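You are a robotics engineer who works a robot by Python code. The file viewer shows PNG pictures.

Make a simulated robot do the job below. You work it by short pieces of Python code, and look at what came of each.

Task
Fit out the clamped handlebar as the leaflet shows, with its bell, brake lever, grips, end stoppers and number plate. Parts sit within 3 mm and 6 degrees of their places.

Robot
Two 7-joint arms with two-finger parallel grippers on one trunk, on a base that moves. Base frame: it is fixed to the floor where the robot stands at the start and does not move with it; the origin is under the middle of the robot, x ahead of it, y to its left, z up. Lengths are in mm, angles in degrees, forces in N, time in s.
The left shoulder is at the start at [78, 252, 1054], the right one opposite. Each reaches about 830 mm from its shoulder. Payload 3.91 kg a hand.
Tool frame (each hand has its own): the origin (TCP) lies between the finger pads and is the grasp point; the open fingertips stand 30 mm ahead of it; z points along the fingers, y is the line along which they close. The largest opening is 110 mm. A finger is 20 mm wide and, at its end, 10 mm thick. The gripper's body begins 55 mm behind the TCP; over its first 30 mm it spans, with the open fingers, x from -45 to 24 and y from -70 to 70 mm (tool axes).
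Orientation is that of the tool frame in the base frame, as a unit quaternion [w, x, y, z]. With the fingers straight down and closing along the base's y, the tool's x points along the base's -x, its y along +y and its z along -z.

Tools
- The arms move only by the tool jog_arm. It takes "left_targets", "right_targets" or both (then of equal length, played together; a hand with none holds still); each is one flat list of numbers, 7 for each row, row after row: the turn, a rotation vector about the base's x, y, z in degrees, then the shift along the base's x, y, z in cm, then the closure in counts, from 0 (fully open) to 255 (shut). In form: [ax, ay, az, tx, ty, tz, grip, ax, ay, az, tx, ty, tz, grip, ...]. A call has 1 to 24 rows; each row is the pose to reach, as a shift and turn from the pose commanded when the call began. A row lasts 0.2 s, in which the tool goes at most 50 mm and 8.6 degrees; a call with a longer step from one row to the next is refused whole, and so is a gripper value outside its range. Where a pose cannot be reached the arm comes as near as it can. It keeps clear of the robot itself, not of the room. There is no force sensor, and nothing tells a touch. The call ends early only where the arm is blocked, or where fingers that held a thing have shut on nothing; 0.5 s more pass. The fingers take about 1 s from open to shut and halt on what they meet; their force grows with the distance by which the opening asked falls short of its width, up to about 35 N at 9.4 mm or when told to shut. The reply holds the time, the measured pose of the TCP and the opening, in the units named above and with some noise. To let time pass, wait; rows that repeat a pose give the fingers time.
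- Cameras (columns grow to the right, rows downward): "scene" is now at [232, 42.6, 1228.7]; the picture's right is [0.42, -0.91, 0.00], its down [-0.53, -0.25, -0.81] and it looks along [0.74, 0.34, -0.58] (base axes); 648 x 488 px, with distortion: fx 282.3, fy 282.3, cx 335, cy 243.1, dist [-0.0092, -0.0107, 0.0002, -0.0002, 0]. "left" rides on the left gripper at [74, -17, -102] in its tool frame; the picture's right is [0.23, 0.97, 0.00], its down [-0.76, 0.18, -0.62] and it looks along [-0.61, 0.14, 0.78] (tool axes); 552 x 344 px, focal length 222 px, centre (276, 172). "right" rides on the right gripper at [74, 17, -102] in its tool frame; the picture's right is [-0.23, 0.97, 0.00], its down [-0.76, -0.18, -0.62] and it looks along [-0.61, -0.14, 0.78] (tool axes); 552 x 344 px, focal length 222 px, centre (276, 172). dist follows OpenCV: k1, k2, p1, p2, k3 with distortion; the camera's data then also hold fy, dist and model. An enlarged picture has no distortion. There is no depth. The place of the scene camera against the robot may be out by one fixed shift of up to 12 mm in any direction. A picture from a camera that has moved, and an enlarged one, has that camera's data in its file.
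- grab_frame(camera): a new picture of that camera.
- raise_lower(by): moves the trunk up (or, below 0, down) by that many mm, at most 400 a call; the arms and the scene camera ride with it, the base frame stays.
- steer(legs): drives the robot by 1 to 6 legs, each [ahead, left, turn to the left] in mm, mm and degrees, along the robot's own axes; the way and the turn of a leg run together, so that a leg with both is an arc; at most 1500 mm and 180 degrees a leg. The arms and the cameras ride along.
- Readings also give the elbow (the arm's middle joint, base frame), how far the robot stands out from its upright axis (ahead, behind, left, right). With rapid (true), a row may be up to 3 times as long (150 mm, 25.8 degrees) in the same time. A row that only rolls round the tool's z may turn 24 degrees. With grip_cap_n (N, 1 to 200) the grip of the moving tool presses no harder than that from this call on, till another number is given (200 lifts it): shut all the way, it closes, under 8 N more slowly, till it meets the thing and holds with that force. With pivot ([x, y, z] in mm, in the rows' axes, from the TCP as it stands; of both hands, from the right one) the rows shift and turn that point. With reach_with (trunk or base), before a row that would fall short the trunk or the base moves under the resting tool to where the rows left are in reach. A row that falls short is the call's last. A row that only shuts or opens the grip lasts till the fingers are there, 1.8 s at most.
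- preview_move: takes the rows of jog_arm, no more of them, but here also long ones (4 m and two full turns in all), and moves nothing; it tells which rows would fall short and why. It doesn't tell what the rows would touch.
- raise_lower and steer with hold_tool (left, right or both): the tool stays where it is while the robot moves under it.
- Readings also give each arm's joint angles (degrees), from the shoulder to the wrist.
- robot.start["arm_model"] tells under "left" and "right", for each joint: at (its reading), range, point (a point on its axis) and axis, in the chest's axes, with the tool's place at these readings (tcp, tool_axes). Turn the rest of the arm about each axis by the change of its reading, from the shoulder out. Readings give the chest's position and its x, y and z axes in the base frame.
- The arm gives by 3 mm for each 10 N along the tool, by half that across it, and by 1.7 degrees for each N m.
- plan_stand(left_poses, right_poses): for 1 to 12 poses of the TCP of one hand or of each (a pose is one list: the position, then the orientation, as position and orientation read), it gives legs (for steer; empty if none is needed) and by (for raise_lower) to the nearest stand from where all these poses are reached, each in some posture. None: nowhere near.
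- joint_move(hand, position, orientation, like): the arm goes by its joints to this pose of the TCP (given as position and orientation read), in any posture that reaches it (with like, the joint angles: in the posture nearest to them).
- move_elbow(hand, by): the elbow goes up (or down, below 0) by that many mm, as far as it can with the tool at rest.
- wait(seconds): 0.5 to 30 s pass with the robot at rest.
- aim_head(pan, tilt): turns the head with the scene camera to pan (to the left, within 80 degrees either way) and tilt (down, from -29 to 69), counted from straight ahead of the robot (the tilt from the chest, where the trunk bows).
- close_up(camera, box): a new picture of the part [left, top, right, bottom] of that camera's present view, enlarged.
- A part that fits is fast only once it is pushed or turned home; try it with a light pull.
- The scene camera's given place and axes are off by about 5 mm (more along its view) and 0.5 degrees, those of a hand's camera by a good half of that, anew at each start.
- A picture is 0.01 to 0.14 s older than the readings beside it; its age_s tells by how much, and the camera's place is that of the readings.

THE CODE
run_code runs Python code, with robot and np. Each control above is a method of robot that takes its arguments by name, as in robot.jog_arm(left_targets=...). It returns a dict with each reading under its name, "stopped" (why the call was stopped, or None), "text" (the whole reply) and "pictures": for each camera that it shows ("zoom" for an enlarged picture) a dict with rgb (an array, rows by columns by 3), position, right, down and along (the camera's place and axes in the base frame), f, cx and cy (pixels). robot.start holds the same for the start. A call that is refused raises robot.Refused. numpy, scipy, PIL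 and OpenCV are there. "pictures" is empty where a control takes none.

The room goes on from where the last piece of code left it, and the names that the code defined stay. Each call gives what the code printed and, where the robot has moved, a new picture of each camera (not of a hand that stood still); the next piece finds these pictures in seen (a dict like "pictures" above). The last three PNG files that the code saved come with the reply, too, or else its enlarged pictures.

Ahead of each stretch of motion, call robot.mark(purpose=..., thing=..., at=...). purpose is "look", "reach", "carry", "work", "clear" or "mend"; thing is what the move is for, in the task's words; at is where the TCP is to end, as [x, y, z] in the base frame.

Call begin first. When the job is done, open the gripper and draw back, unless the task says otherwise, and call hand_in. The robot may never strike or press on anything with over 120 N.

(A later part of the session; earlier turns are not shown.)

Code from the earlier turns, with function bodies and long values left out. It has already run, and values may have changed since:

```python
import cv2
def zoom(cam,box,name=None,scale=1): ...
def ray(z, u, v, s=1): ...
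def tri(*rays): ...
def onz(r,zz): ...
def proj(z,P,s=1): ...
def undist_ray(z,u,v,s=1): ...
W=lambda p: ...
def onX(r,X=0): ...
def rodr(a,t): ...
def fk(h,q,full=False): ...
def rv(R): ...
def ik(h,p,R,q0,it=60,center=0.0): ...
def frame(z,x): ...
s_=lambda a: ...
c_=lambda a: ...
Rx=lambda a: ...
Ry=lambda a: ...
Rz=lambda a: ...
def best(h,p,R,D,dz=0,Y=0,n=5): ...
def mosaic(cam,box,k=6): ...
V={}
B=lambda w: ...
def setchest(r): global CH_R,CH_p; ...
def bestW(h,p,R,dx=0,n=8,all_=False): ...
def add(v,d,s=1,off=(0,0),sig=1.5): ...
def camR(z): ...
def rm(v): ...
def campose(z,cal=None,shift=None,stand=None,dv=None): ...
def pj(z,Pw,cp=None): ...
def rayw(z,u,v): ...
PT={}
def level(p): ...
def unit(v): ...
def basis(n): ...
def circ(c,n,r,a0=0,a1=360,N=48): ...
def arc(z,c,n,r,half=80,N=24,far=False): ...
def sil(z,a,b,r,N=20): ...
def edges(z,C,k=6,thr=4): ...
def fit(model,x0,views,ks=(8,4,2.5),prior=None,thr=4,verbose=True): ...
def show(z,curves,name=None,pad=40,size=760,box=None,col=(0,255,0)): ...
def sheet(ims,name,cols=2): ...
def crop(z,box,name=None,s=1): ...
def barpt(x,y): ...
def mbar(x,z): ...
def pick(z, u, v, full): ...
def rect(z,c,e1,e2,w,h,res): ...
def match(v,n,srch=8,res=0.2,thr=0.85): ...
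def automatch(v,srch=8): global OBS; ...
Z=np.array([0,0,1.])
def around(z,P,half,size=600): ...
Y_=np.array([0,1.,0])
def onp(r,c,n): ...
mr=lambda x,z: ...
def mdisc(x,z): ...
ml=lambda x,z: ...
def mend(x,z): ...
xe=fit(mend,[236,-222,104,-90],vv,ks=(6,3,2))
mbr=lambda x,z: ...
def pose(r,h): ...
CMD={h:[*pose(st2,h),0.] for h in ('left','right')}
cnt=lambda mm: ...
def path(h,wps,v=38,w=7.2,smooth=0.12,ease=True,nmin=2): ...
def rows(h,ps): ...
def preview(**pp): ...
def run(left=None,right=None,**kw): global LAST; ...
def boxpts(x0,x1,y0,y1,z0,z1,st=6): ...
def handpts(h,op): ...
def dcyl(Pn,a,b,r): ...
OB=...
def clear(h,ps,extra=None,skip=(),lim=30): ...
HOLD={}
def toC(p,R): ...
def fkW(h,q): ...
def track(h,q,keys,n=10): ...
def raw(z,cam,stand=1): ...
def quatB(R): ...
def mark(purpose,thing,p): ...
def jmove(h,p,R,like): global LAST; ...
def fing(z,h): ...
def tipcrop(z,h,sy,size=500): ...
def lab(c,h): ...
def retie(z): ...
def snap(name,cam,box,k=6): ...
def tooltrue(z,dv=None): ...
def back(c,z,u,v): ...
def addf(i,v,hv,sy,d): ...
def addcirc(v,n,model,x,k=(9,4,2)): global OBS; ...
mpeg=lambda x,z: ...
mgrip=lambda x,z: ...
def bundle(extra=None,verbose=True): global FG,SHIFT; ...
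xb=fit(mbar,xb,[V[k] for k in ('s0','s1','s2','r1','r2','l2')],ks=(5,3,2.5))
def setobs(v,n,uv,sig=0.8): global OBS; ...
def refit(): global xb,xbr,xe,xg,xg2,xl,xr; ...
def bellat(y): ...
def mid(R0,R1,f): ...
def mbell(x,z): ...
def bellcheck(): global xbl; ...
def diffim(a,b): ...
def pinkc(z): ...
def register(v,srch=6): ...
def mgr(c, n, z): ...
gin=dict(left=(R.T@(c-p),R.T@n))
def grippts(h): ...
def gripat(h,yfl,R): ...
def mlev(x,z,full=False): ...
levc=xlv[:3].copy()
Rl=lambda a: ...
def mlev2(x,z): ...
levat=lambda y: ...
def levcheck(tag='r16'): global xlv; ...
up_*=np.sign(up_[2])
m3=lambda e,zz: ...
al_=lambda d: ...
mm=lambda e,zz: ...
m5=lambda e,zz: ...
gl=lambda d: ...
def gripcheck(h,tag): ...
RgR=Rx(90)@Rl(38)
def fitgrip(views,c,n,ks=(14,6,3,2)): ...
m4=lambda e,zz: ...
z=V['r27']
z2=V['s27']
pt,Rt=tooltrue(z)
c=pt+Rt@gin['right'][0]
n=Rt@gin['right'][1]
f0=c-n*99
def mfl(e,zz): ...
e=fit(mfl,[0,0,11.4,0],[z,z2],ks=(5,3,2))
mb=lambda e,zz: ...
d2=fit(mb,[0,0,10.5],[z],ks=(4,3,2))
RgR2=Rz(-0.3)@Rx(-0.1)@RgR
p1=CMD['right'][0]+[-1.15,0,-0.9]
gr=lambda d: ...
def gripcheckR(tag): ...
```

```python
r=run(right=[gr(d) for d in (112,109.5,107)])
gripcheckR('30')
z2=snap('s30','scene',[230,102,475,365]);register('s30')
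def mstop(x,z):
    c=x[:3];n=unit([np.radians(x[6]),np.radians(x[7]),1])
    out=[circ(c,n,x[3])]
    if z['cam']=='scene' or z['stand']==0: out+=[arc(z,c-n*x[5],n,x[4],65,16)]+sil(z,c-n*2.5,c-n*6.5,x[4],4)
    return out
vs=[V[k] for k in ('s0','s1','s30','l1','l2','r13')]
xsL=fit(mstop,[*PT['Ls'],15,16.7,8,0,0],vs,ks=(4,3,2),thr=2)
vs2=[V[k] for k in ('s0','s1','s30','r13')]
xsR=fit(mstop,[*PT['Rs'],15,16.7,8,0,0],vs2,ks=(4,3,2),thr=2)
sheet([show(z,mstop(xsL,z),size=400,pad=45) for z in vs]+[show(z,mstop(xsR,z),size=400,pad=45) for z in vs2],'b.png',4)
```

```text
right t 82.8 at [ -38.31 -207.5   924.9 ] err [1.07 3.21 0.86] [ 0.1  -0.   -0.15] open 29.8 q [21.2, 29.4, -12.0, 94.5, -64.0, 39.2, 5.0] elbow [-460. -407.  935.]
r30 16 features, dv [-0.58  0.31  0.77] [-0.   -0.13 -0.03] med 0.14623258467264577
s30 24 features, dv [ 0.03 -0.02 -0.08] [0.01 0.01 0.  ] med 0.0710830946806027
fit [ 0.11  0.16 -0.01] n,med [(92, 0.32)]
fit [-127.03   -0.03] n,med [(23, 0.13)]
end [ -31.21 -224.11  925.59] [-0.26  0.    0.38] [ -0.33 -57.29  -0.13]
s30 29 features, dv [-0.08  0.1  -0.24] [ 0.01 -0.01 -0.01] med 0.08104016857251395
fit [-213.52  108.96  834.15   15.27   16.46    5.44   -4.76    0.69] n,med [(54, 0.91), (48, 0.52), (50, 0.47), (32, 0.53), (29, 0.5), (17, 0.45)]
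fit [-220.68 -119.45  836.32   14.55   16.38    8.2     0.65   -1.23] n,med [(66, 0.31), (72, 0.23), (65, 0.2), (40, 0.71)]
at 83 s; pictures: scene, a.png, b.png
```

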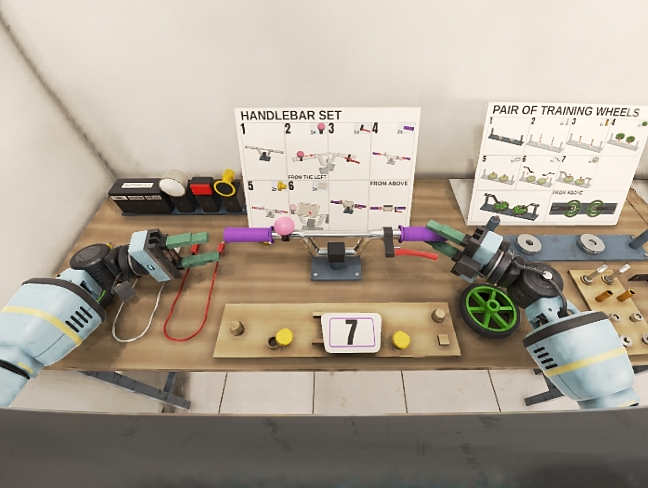

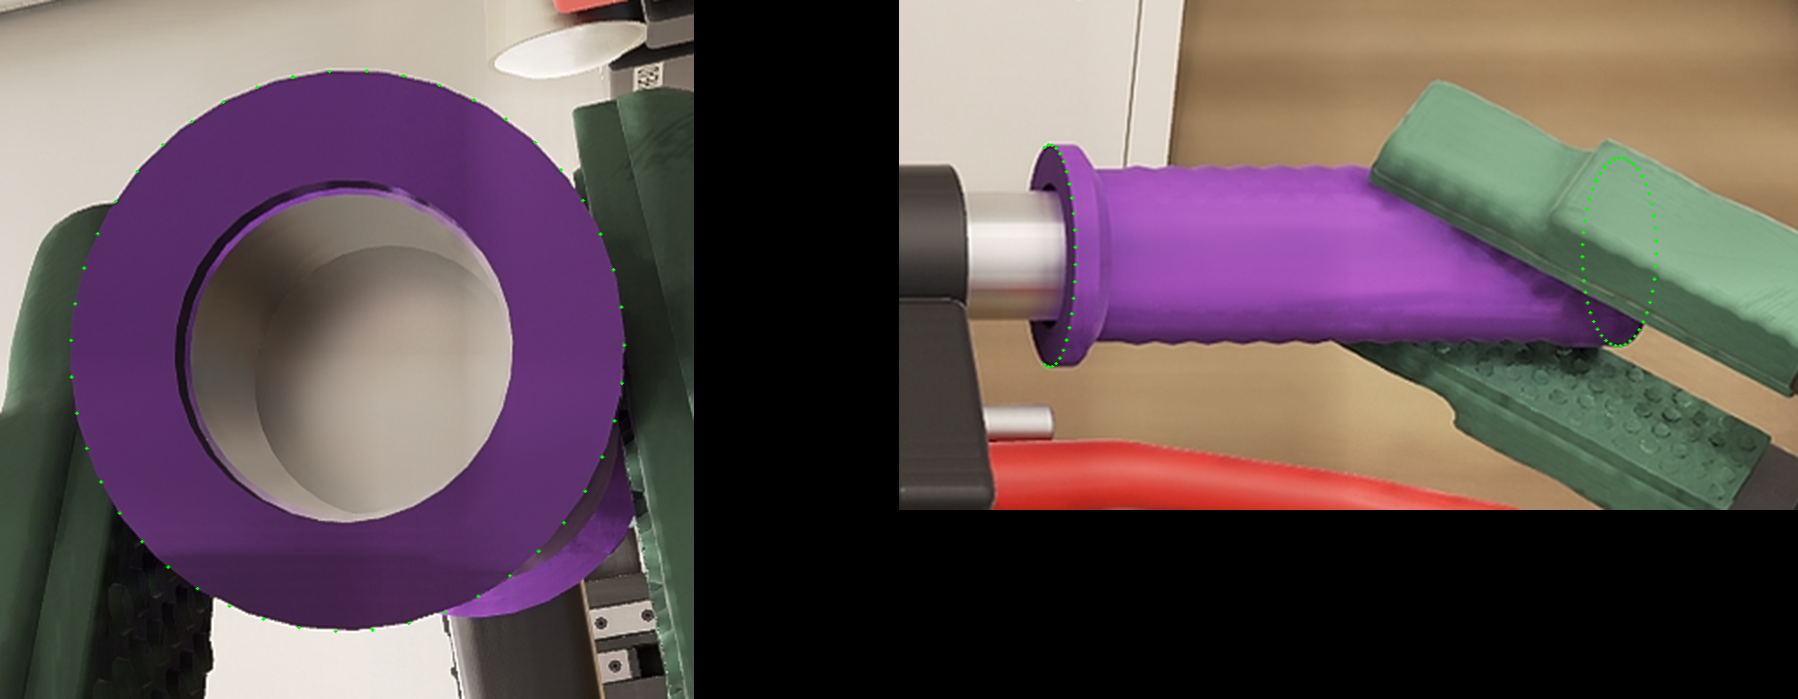

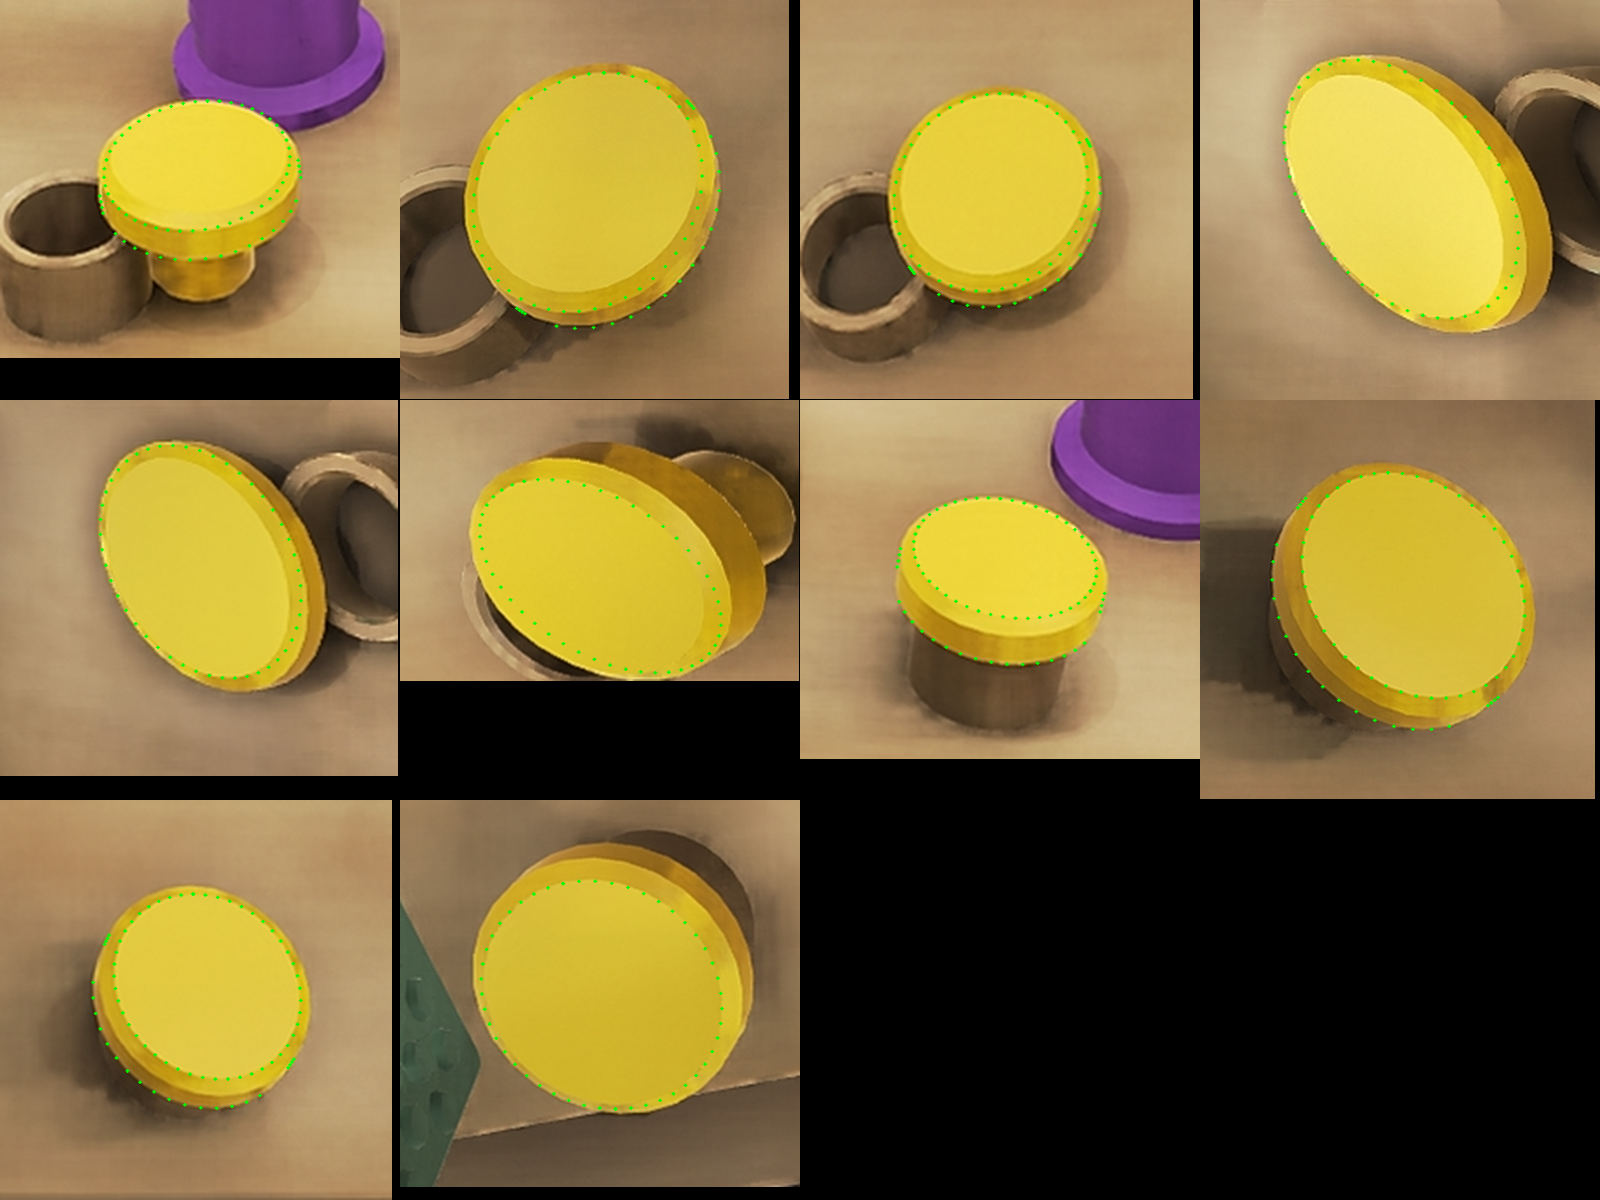

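```python
xsL=fit(mstop,[*PT['Ls'],14.55,16.38,8.2,0,0],vs,ks=(2.5,2,2),thr=1,prior=[3,3,3,.01,.01,.01,3,3]);print(PT['Ls'])
mc=lambda x,z:[circ(x[:3],Z,x[3],10,230,30),circ(x[:3],Z,x[4],10,230,30)]
cs=[around(V[k],[-218,118,820],35,520) for k in ('s0','s1','l1','l0','r0','r13')]
sheet([c['rgb'] for c in cs],'a.png',3)
sheet([show(z,mstop(xsL,z)+[circ([*xsL[:2],807.4],Z,7.5),circ([*xsL[:2],809],Z,9)],size=400,pad=45) for z in vs],'b.png',3)
```

```text
fit [-212.69  108.67  835.5    14.51   16.39    8.2     1.11   -3.03] n,med [(67, 0.3), (71, 0.25), (65, 0.61), (44, 0.27), (41, 0.32), (28, 0.36)]
[-212.9   108.78  834.02]
at 83 s; pictures: a.png, b.png
```

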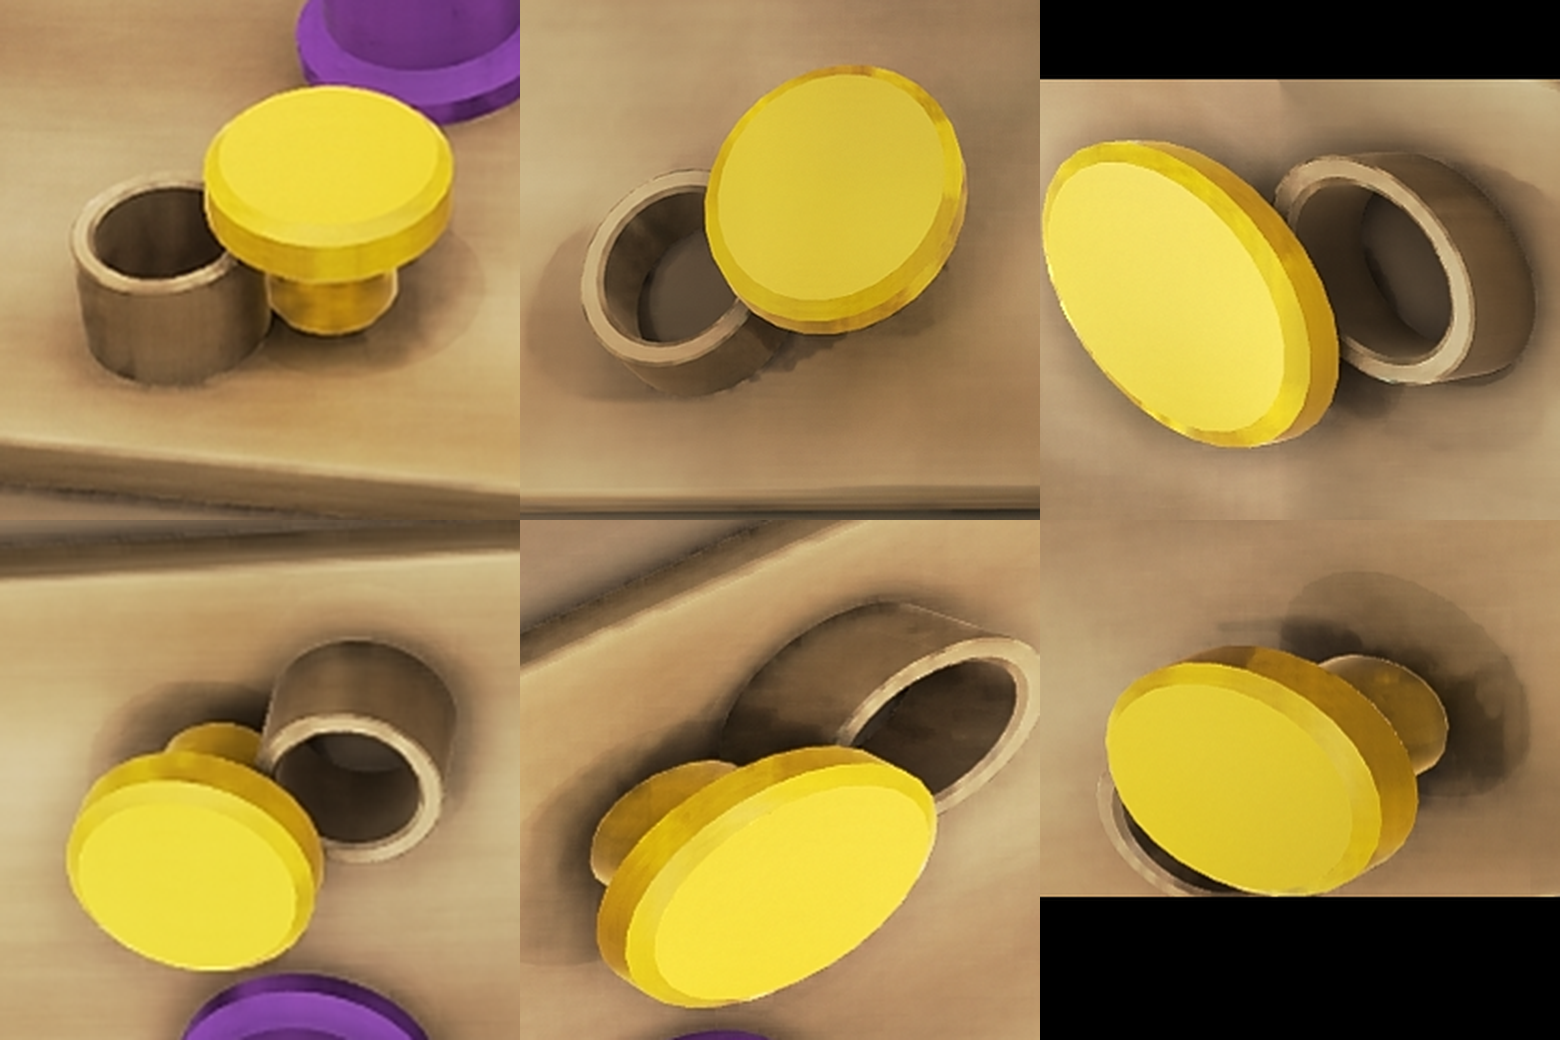

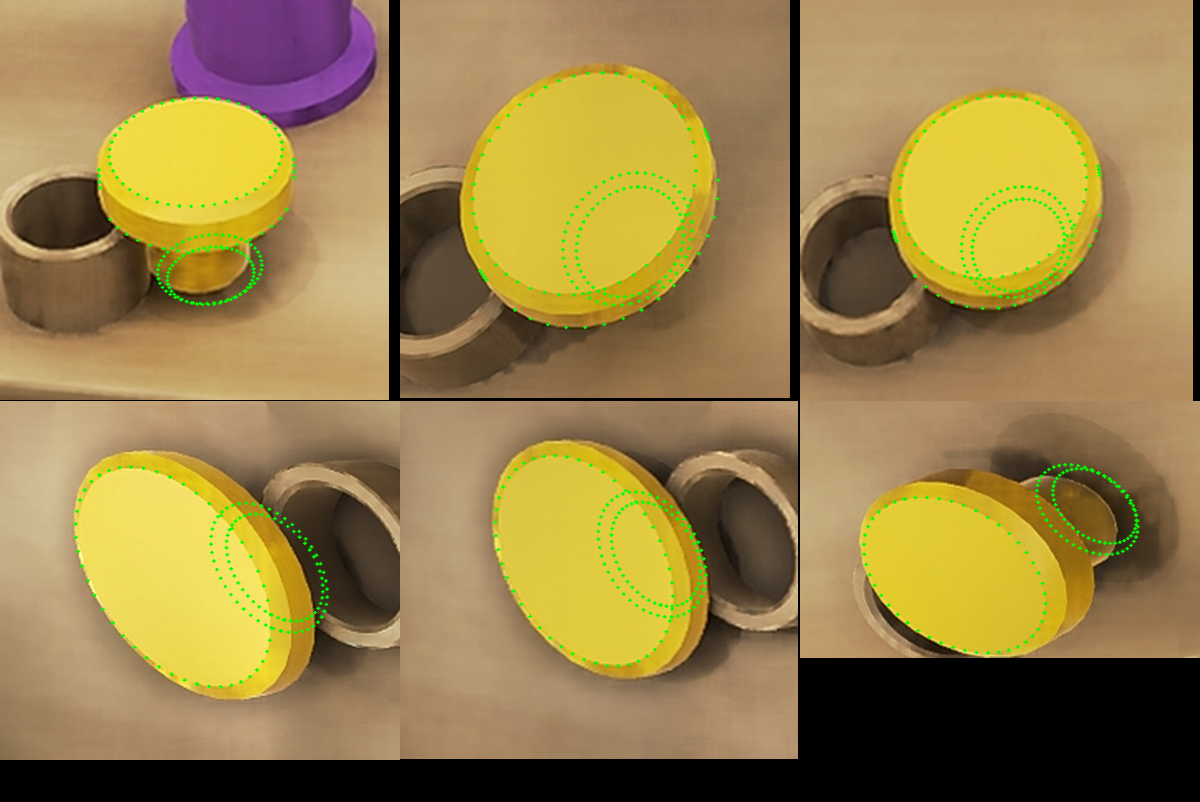

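```python
OB['gripR']=(barpt(xb,-127),barpt(xb,-224.3),16)
pn=gr(109.7)[0]
rel=[(pn,RgR2,255),(pn,RgR2,cnt(54))]
save=CMD['right'];CMD['right']=list(rel[-1])
psr=rel+path('right',[(pn+[-32,-52,0],RgR2,cnt(54))],v=28)
CMD['right']=save
clear('right',psr[1:])
ta=33;RsR=Rx(90)@Rl(ta)
for yaw in (30,50,70,90,110):
    Rs_=Rz(yaw)@Rl(ta);pp=xsR[:3]-[0,0,8]-Rs_[:,2]*30
    print(yaw,[(round(m_),q.round()) for m_,q in bestW('right',pp,Rs_,n=20,all_=True) if q[5]>0][:1])
    preview(right=[psr[-1],(np.array([-170,-235,940.]),mid(RgR2,Rs_,.5),100),(pp+[0,0,40],Rs_,100),(pp,Rs_,100),(pp+[0,0,40],Rs_,100),(np.array([-170,-250,940.]),mid(RsR,Rs_,.4),100),(barpt(xb,-255)-RsR[:,2]*30,RsR,100),(barpt(xb,-220)-RsR[:,2]*30,RsR,100)])
clear('right',[(barpt(xb,y)-RsR[:,2]*30,RsR,cnt(32)) for y in (-270,-255,-240,-225)])
```

```text
rows 5 near: {('fing', 'bar'): (14.7, 2), ('fing', 'gripR'): (9.8, 2), ('body', 'wheel'): (24.1, 4)}
30 []
preview: every row is in reach
50 [(10, array([  48.,   54.,  -74.,  134., -152.,   59.,   30.]))]
preview: every row is in reach
70 [(15, array([  69.,   57.,  -92.,  129., -133.,   45.,    9.]))]
preview: every row is in reach
90 [(22, array([  74.,   56.,  -94.,  122., -108.,   44.,  -26.]))]
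preview: every row is in reach
110 [(30, array([ 81.,  51., -99., 114., -89.,  49., -56.]))]
preview: every row is in reach
rows 4 near: {('body', 'wheel'): (25.2, 0), ('fing', 'bar'): (5.4, 3), ('fing', 'gripR'): (0.0, 3)}
at 83 s; pictures: scene
```

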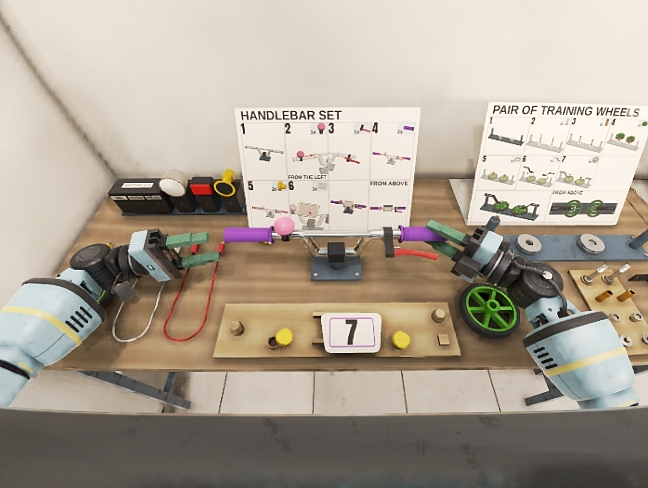

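```python
mark('clear','grip',psr[-1][0])
r=run(right=psr)
ta=30;RsR=Rx(90)@Rl(ta);Rs1=Rz(75)@Rl(ta);psR=xsR[:3]-[0,0,7.8]-Rs1[:,2]*30+[-0.3,0,-0.6]
clear('right',[(barpt(xb,y)-RsR[:,2]*30,RsR,cnt(32)) for y in (-270,-255,-240,-225)],lim=40)
OB['peg']=([*levc[:2],805],[*levc[:2],830],15)
ps=path('right',[([-165,-235,935],mid(RgR2,Rs1,.5),cnt(54)),(psR+[0,-14,48],Rs1,cnt(54)),(psR,Rs1,cnt(48))],v=30,w=7.5,smooth=0.22)
clear('right',ps);pv=preview(right=ps);assert 'every row' in pv['text']
mark('reach','end stopper',psR)
r=run(right=ps)
z=snap('r31','right',[130,0,480,215],4);register('r31')
mtop=lambda x,zz:[circ(x[:3],Z,14.5),circ(x[:3]-Z*2,Z,16.45)]
d=fit(mtop,xsR[:3],[z],ks=(6,3,2),prior=[4,4,1]);pt,Rt=tooltrue(z)
print('tip centre rel. top',pt+Rt@[0,0,30]-d)
z2=snap('s31','scene',[350,290,458,371])
sheet([show(z,mtop(d,z)+fing(z,'right'),size=750),show(z2,mtop(d,z2)+fing(z2,'right'),size=750)],'a.png')
```

```text
right t 84.6 at [ -71.39 -260.93  923.9 ] err [-0.01 -0.93 -0.14] [ 0.02 -0.14 -0.15] open 53.8 q [14.2, 33.4, -4.6, 96.5, -58.1, 44.4, 1.6] elbow [-495. -433.  941.]
rows 4 near: {('body', 'wheel'): (25.2, 0), ('fing', 'bar'): (5.4, 3), ('fing', 'gripR'): (0.0, 3), ('cam', 'post'): (25.2, 3), ('cam', 'pin'): (31.3, 3)}
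rows 19 near: {('fing', 'bar'): (28.3, 0), ('fing', 'gripR'): (22.9, 0), ('body', 'wheel'): (23.4, 1), ('fing', 'Rstop'): (6.7, 18), ('fing', 'table'): (15.9, 18)}
preview: every row is in reach
right t 88.7 at [-223.43 -133.49  854.4 ] err [1.43 0.45 0.5 ] [ 0.11  0.04 -0.15] open 47.5 q [28.9, 43.4, -42.2, 127.4, -128.3, 73.4, -20.4] elbow [-437. -466.  979.]
r31 2 features, dv [-0.01 -0.36  0.12] [-0.01 -0.02  0.05] med 0.25392606696792086
fit [-220.79 -119.52  836.28] n,med [(96, 0.24)]
tip centre rel. top [ 1.29  0.16 -7.72]
at 89 s; pictures: scene, right, a.png
```

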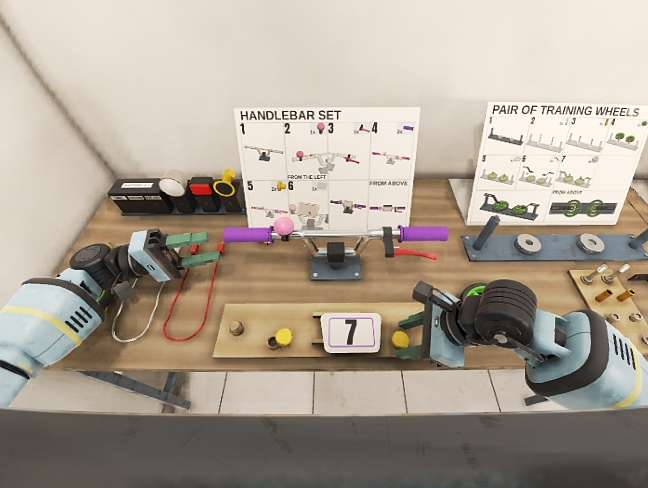

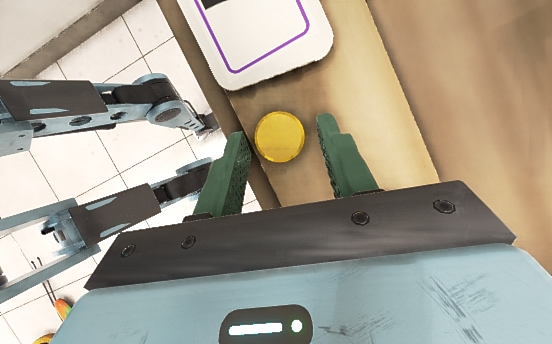

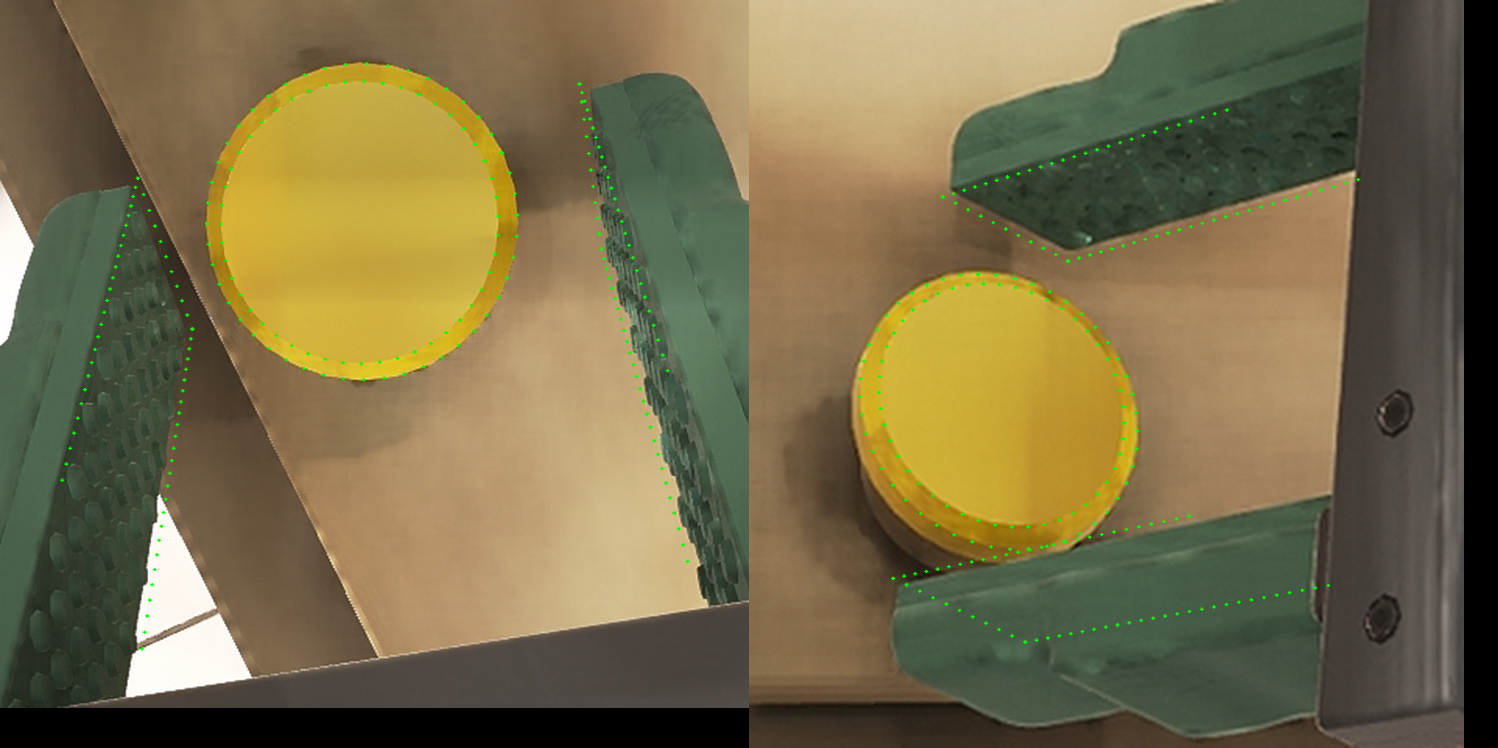

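```python
pg=psR+[-1.2,0,-0.4]
r=run(right=[(pg,Rs1,cnt(43)),(pg,Rs1,255)]);HOLD['right']=r['right_opening']
z=snap('r32','right',[210,95,348,181],4)
def mtop2(x,zz):
    e1,e2=basis(SN);n=unit(SN+np.radians(x[3])*e1+np.radians(x[4])*e2)
    return [circ(x[:3],n,14.5),circ(x[:3]-n*2,n,16.45)]
SN=Z;d=fit(mtop2,[*xsR[:3],0,0],[z],ks=(6,3,2),prior=[4,4,1,3,3]);p,R=z['tool']['right']
sin_=dict(right=(R.T@(d[:3]-p),R.T@Z));print(sin_)
show(z,mtop2(d,z),'a.png',size=600,pad=60)
def stoppts(h):
    c,n=sin_[h];return np.vstack([circ(c-n*s,n,16.4,N=16) for s in (0,9)]+[circ(c-n*s,n,9,N=16) for s in (18,28)])
stopat=lambda h,y,R:barpt(xb,y)-R@sin_[h][0]
OB.pop('Rstop');OB['cupR']=([*xsR[:2],805],[*xsR[:2],827.4],13)
pw=stopat('right',-261,RsR)+[-0.7,0,-1.0]
up=[(pg+[0,0,h],Rs1,255) for h in (4,12,26)]
save=CMD['right'];CMD['right']=list(up[-1])
ps=up+path('right',[(pg+[0,-8,52],mid(Rs1,RsR,0.05),255),([-150,-270,935],mid(Rs1,RsR,0.7),255),(pw+[-10,-14,0],RsR,255),(pw,RsR,255)],w=8,smooth=0.18)
CMD['right']=save
clear('right',ps[2:],stoppts('right'));preview(right=ps);
```

```text
right t 89.3 at [-223.43 -133.81  853.1 ] err [ 2.63  0.13 -0.4 ] [ 0.11  0.04 -0.15] open 30.4 q [28.6, 43.5, -42.2, 127.7, -128.5, 73.4, -20.3] elbow [-442. -467.  979.]
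fit [-219.96 -119.33  841.64   -5.95   10.28] n,med [(49, 0.57)]
{'right': (array([ 7.13, -0.42, 17.38]), array([ 0.5 , -0.  , -0.87]))}
rows 18 near: {('fing', 'cupR'): (21.4, 0), ('held', 'cupR'): (12.6, 0), ('body', 'wheel'): (23.8, 17), ('held', 'gripR'): (8.7, 17), ('held', 'bar'): (11.2, 17), ('fing', 'bar'): (20.5, 17), ('fing', 'gripR'): (17.2, 17)}
preview: every row is in reach
at 89 s; pictures: scene, right, a.png
```

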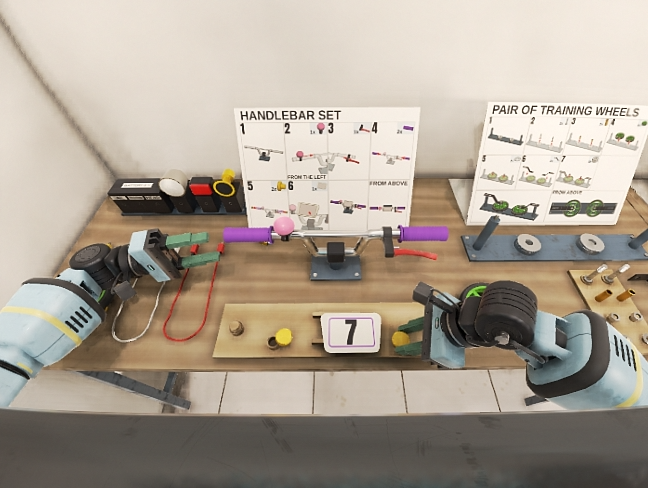

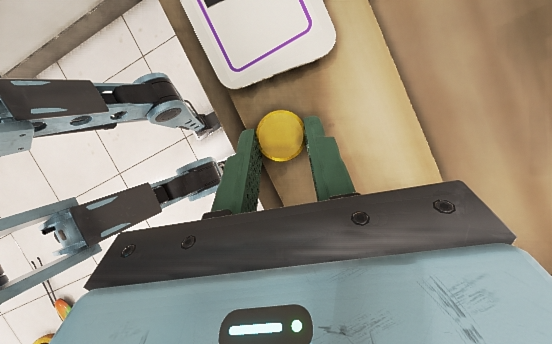

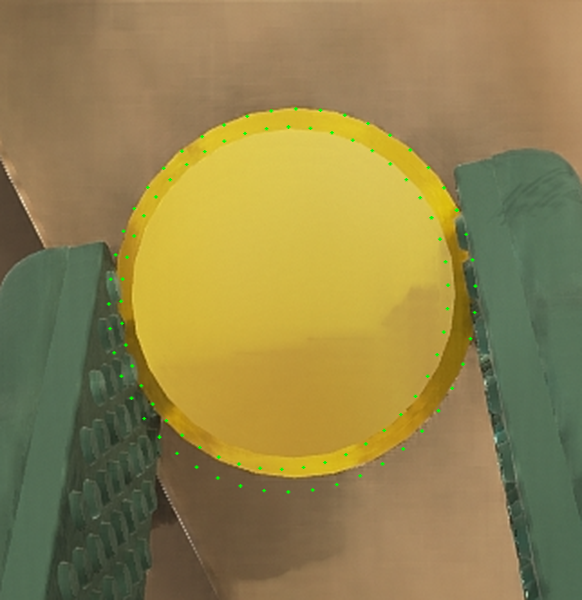

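```python
z=snap('r33','right',[170,0,400,190],6);register('r33');z2=snap('s33','scene',[230,102,475,371]);register('s33')
def ymask(z):
    a=z['rgb'].astype(float);return ((a[...,2]<0.47*a[...,1])&(a[...,1]>0.68*a[...,0])&(a[...,0]>a[...,1])&(a[...,0]>70)).astype(np.uint8)
def ycent(z,P):
    n,lb,st,ce=cv2.connectedComponentsWithStats(ymask(z));u=pj(z,P)[0]
    k=[i for i in range(1,n) if st[i,4]>1500];i=min(k,key=lambda i:np.linalg.norm(ce[i]-u));return ce[i]
c0=onp(rayw(z,*ycent(z,xsR[:3])),xsR[:3]-[0,0,2],Z)+[0,0,2];print(c0)
def mst(x,zz):
    e1,e2=basis(SN);n=unit(SN+np.radians(x[3])*e1+np.radians(x[4])*e2)
    return [circ(x[:3],n,14.5),circ(x[:3]-n*2,n,16.45)]
d=fit(mst,[*c0,0,0],[z,z2],ks=(4,3,2),prior=[4,4,2,5,5],thr=1.5)
pt,Rt=tooltrue(z);print('tip centre rel. top',Rz(75).T@(pt+Rt@[0,0,30]-d[:3]),pt)
sheet([show(z,mst(d,z),size=750,pad=60),show(z2,mst(d,z2)[:1],size=750,pad=50),around(V['r31'],xsR[:3],26,750)['rgb'],around(V['s31'],xsR[:3],30,750)['rgb']],'a.png')
```

```text
r33 2 features, dv [-1.67 -0.16  1.14] [-0.    0.02  0.06] med 0.19507852111314605
s33 29 features, dv [-0.09 -0.05 -0.24] [ 0.02  0.   -0.  ] med 0.07704655098319792
[-221.02 -119.28  836.32]
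fit [-221.27 -119.52  836.11    0.03   -0.56] n,med [(90, 0.32), (74, 0.23)]
tip centre rel. top [ 0.07  0.01 -7.82] [-225.13 -133.99  854.25]
at 89 s; pictures: a.png
```

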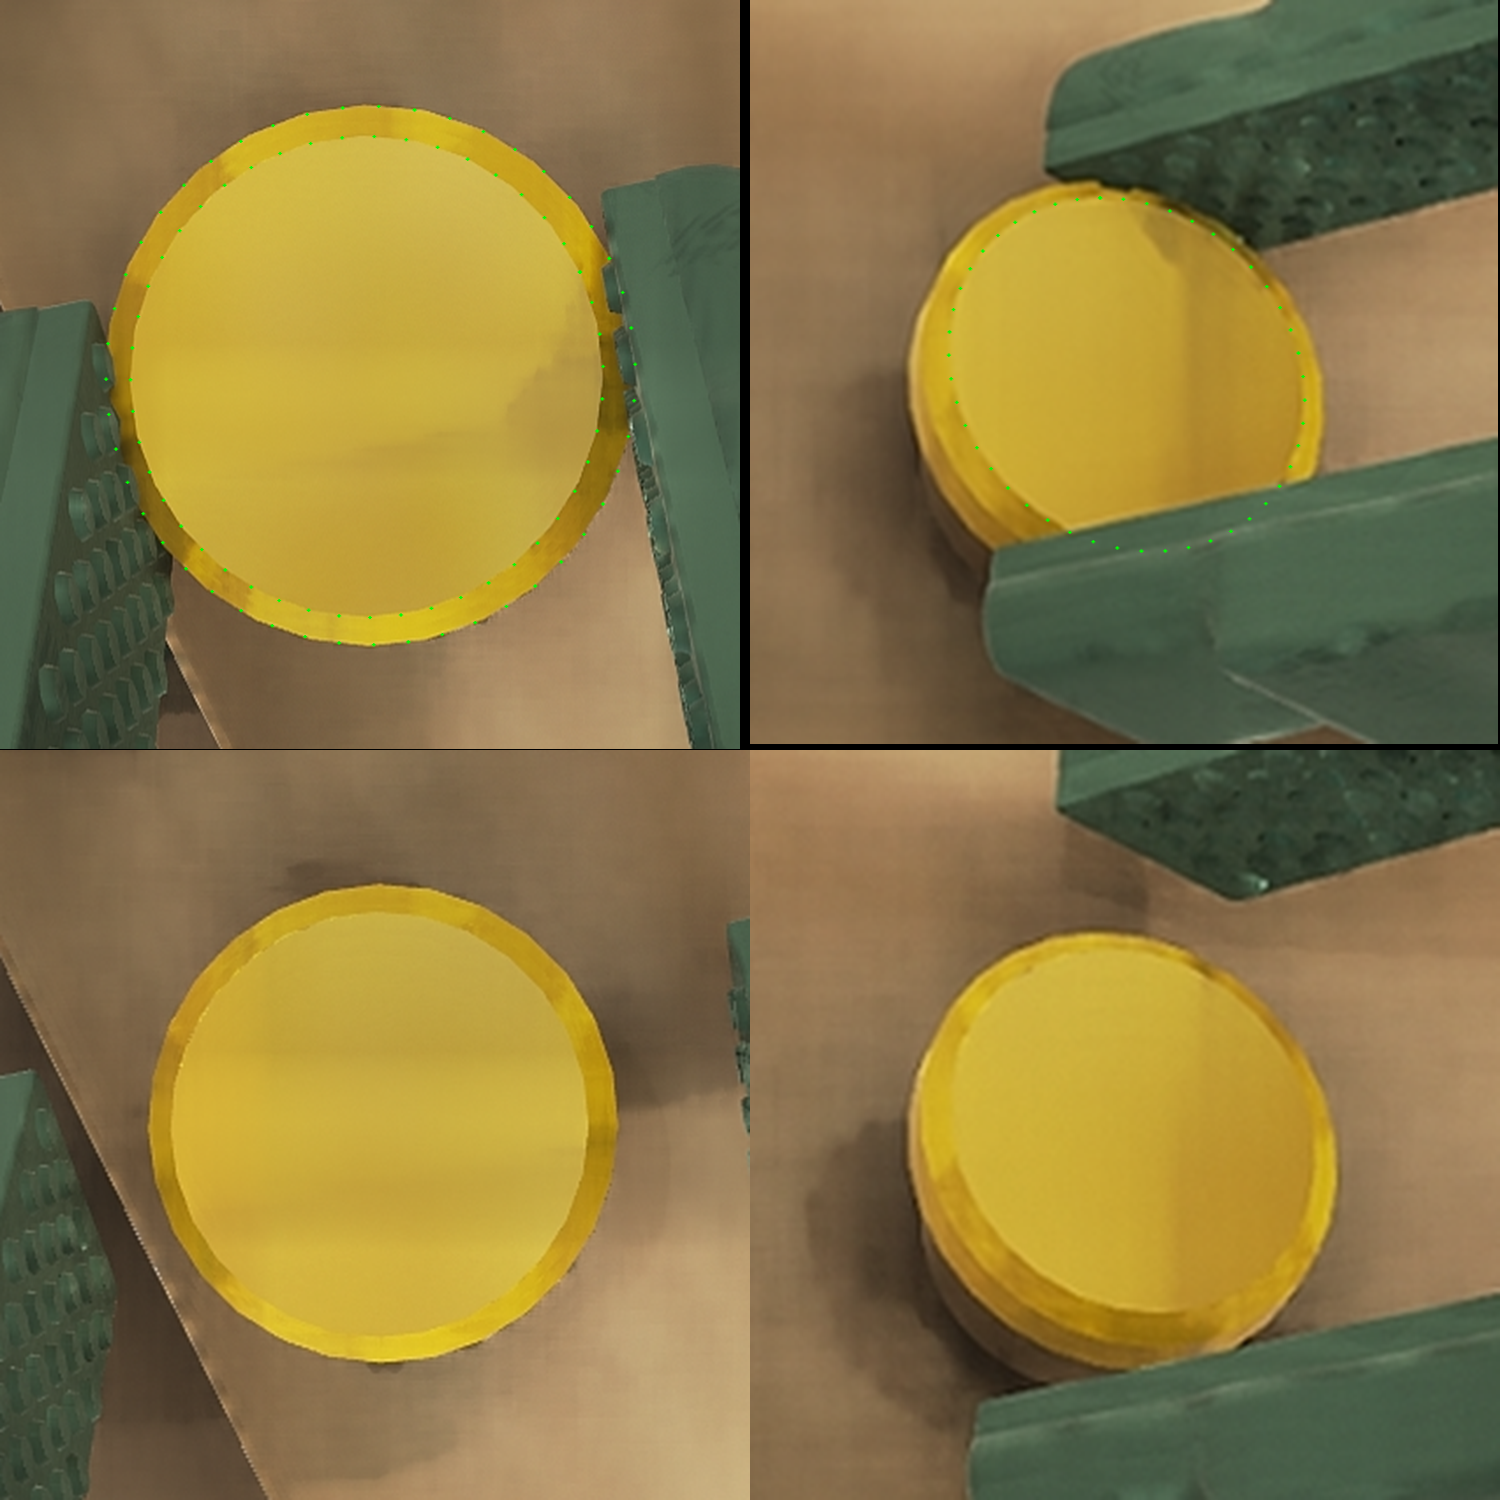

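```python
sin_['right']=(Rt.T@(d[:3]-pt),Rt.T@Z)
pw=stopat('right',-261,RsR)+[-0.8,0,-1.0]
save=CMD['right'];CMD['right']=list(up[-1])
ps=up+path('right',[(pg+[0,-8,52],mid(Rs1,RsR,0.05),255),([-150,-270,935],mid(Rs1,RsR,0.7),255),(pw+[-10,-14,0],RsR,255),(pw,RsR,255)],w=8,smooth=0.18)
CMD['right']=save
clear('right',ps[2:],stoppts('right'))
mark('carry','end stopper',stopat('right',-233,RsR))
r=run(right=ps)
def stopcheck(h,tag,stem=True):
    sg=1 if h=='left' else -1
    z=snap(h[0]+tag,h,[170,0,400,200],6);register(h[0]+tag);z2=snap('s'+tag,'scene',[180,102,500,270]);register('s'+tag)
    pt,Rt=tooltrue(z);c=pt+Rt@sin_[h][0];n0=Rt@sin_[h][1]
    def m(x,zz):
        n=unit(n0+np.radians([x[3],0,x[4]]));cc=c+x[:3]
        if zz['cam']!='scene': return [circ(cc,n,14.5),arc(zz,cc-n*2,n,16.45,60,far=True)]+([arc(zz,cc-n*8.2,n,16.4,50)] if h=='left' else [])
        if not stem: return []
        return sil(zz,cc-n*15,cc-n*24,x[5],8)+[arc(zz,cc-n*x[6],n,x[5]-1.3,70,14,far=True)]
    x=fit(m,[0,0,0,0,0,8.7,27.5],[z,z2],ks=(6,3,2),prior=[3,3,3,4,4,.5,1],thr=2)
    n=unit(n0+np.radians([x[3],0,x[4]]));cc=c+x[:3];tp=cc-n*x[6]
    print('head',cc,'off',cc-barpt(xb,cc[1]),'tip',tp,'off',tp-barpt(xb,tp[1]),np.degrees(n))
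    G_=lambda zz:[circ(barpt(xb,4.9+sg*229.3),Y_,16)]
    sheet([show(z,m(x,z)+G_(z),size=750,pad=60),show(z2,m(x,z2)+G_(z2)+[circ(cc,n,14.5)],size=800,pad=40)],'a.png');return cc,n
cc,n=stopcheck('right','34')
```

```text
rows 18 near: {('fing', 'cupR'): (21.4, 0), ('held', 'table'): (26.3, 0), ('held', 'cupR'): (5.9, 0), ('body', 'wheel'): (24.2, 17), ('held', 'gripR'): (8.7, 17), ('held', 'bar'): (11.2, 17), ('fing', 'bar'): (27.1, 17), ('fing', 'gripR'): (23.9, 17)}
right t 93.9 at [ -45.8  -278.43  923.4 ] err [ 0.97  0.73 -0.81] [-0.03 -0.07  0.32] open 30.4 q [24.5, 36.0, -9.1, 83.5, -51.9, 57.1, -2.6] elbow [-448. -441.  959.]
r34 8 features, dv [-1.24 -0.22  0.29] [ 0.03 -0.15 -0.04] med 0.3308935284188692
s34 22 features, dv [ 0.09  0.12 -0.24] [ 0.01  0.   -0.01] med 0.09361328569460171
fit [ 0.05  0.1   0.05  0.37  1.16  8.87 26.37] n,med [(66, 0.32), (23, 0.48)]
head [ -32.08 -260.31  923.72] off [-1.06  0.   -1.5 ] tip [ -32.43 -233.95  923.12] off [-1.45  0.   -2.09] [  0.74 -57.28   1.3 ]
at 94 s; pictures: scene, right, a.png
```

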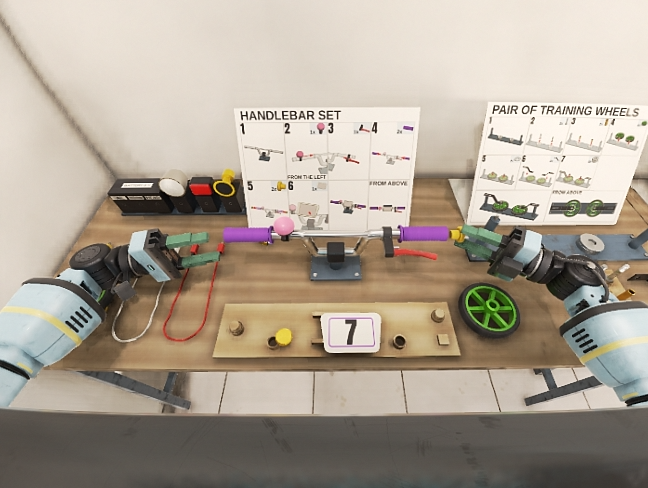

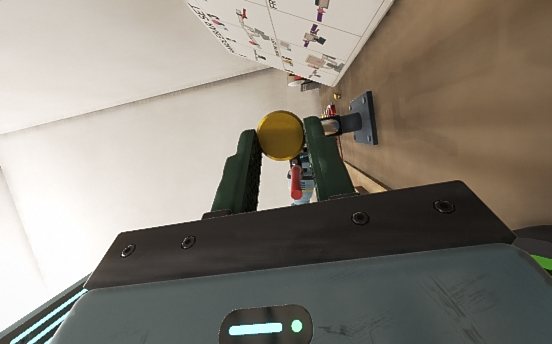

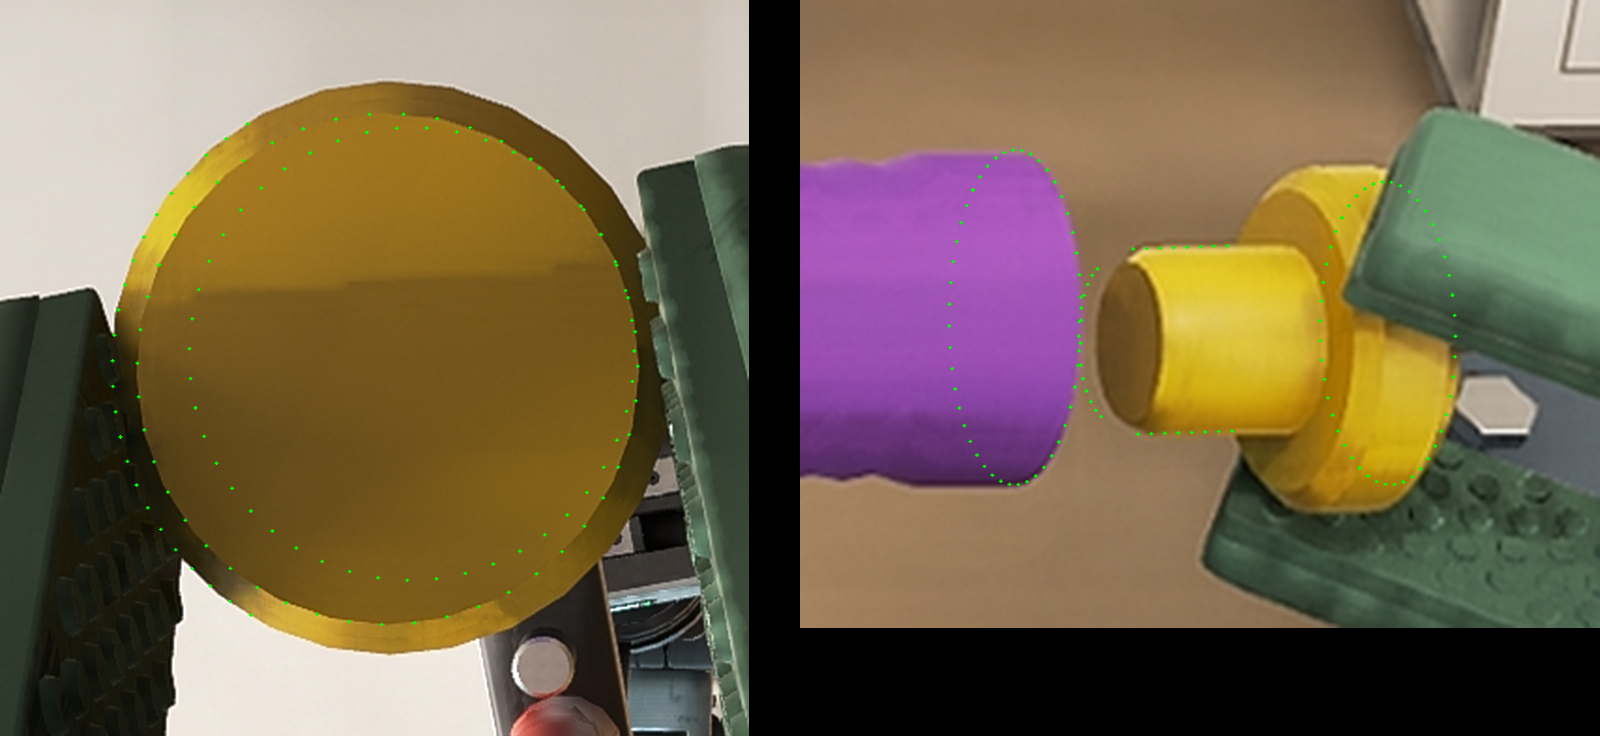

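```python
p1=CMD['right'][0]+[1.25,0,1.7]
sr=lambda d:(p1+[0,d,0],RsR,255)
mark('work','end stopper',sr(27)[0])
r=run(right=[sr(d) for d in (1.5,4,7,9,11,13,15,18)])
cc,n=stopcheck('right','35',False)
```

```text
right t 95.8 at [ -45.33 -261.94  926.1 ] err [ 0.19 -0.78  0.19] [-0.17 -0.19  0.31] open 30.4 q [24.6, 35.4, -10.4, 85.7, -53.1, 54.6, -1.4] elbow [-447. -440.  956.]
r35 10 features, dv [-1.    0.03  0.09] [ 0.01 -0.02 -0.14] med 0.25464341008125757
s35 22 features, dv [ 0.05  0.09 -0.22] [ 0.01  0.01 -0.01] med 0.09713783941123211
fit [ 0.03  0.61  0.02 -0.09 -1.29  8.7  27.5 ] n,med [(66, 0.24)]
head [ -31.1  -243.07  926.21] off [-0.11  0.    0.99] tip [ -31.19 -215.57  926.7 ] off [-0.25  0.    1.49] [  0.18 -57.29  -1.03]
at 96 s; pictures: scene, right, a.png
```

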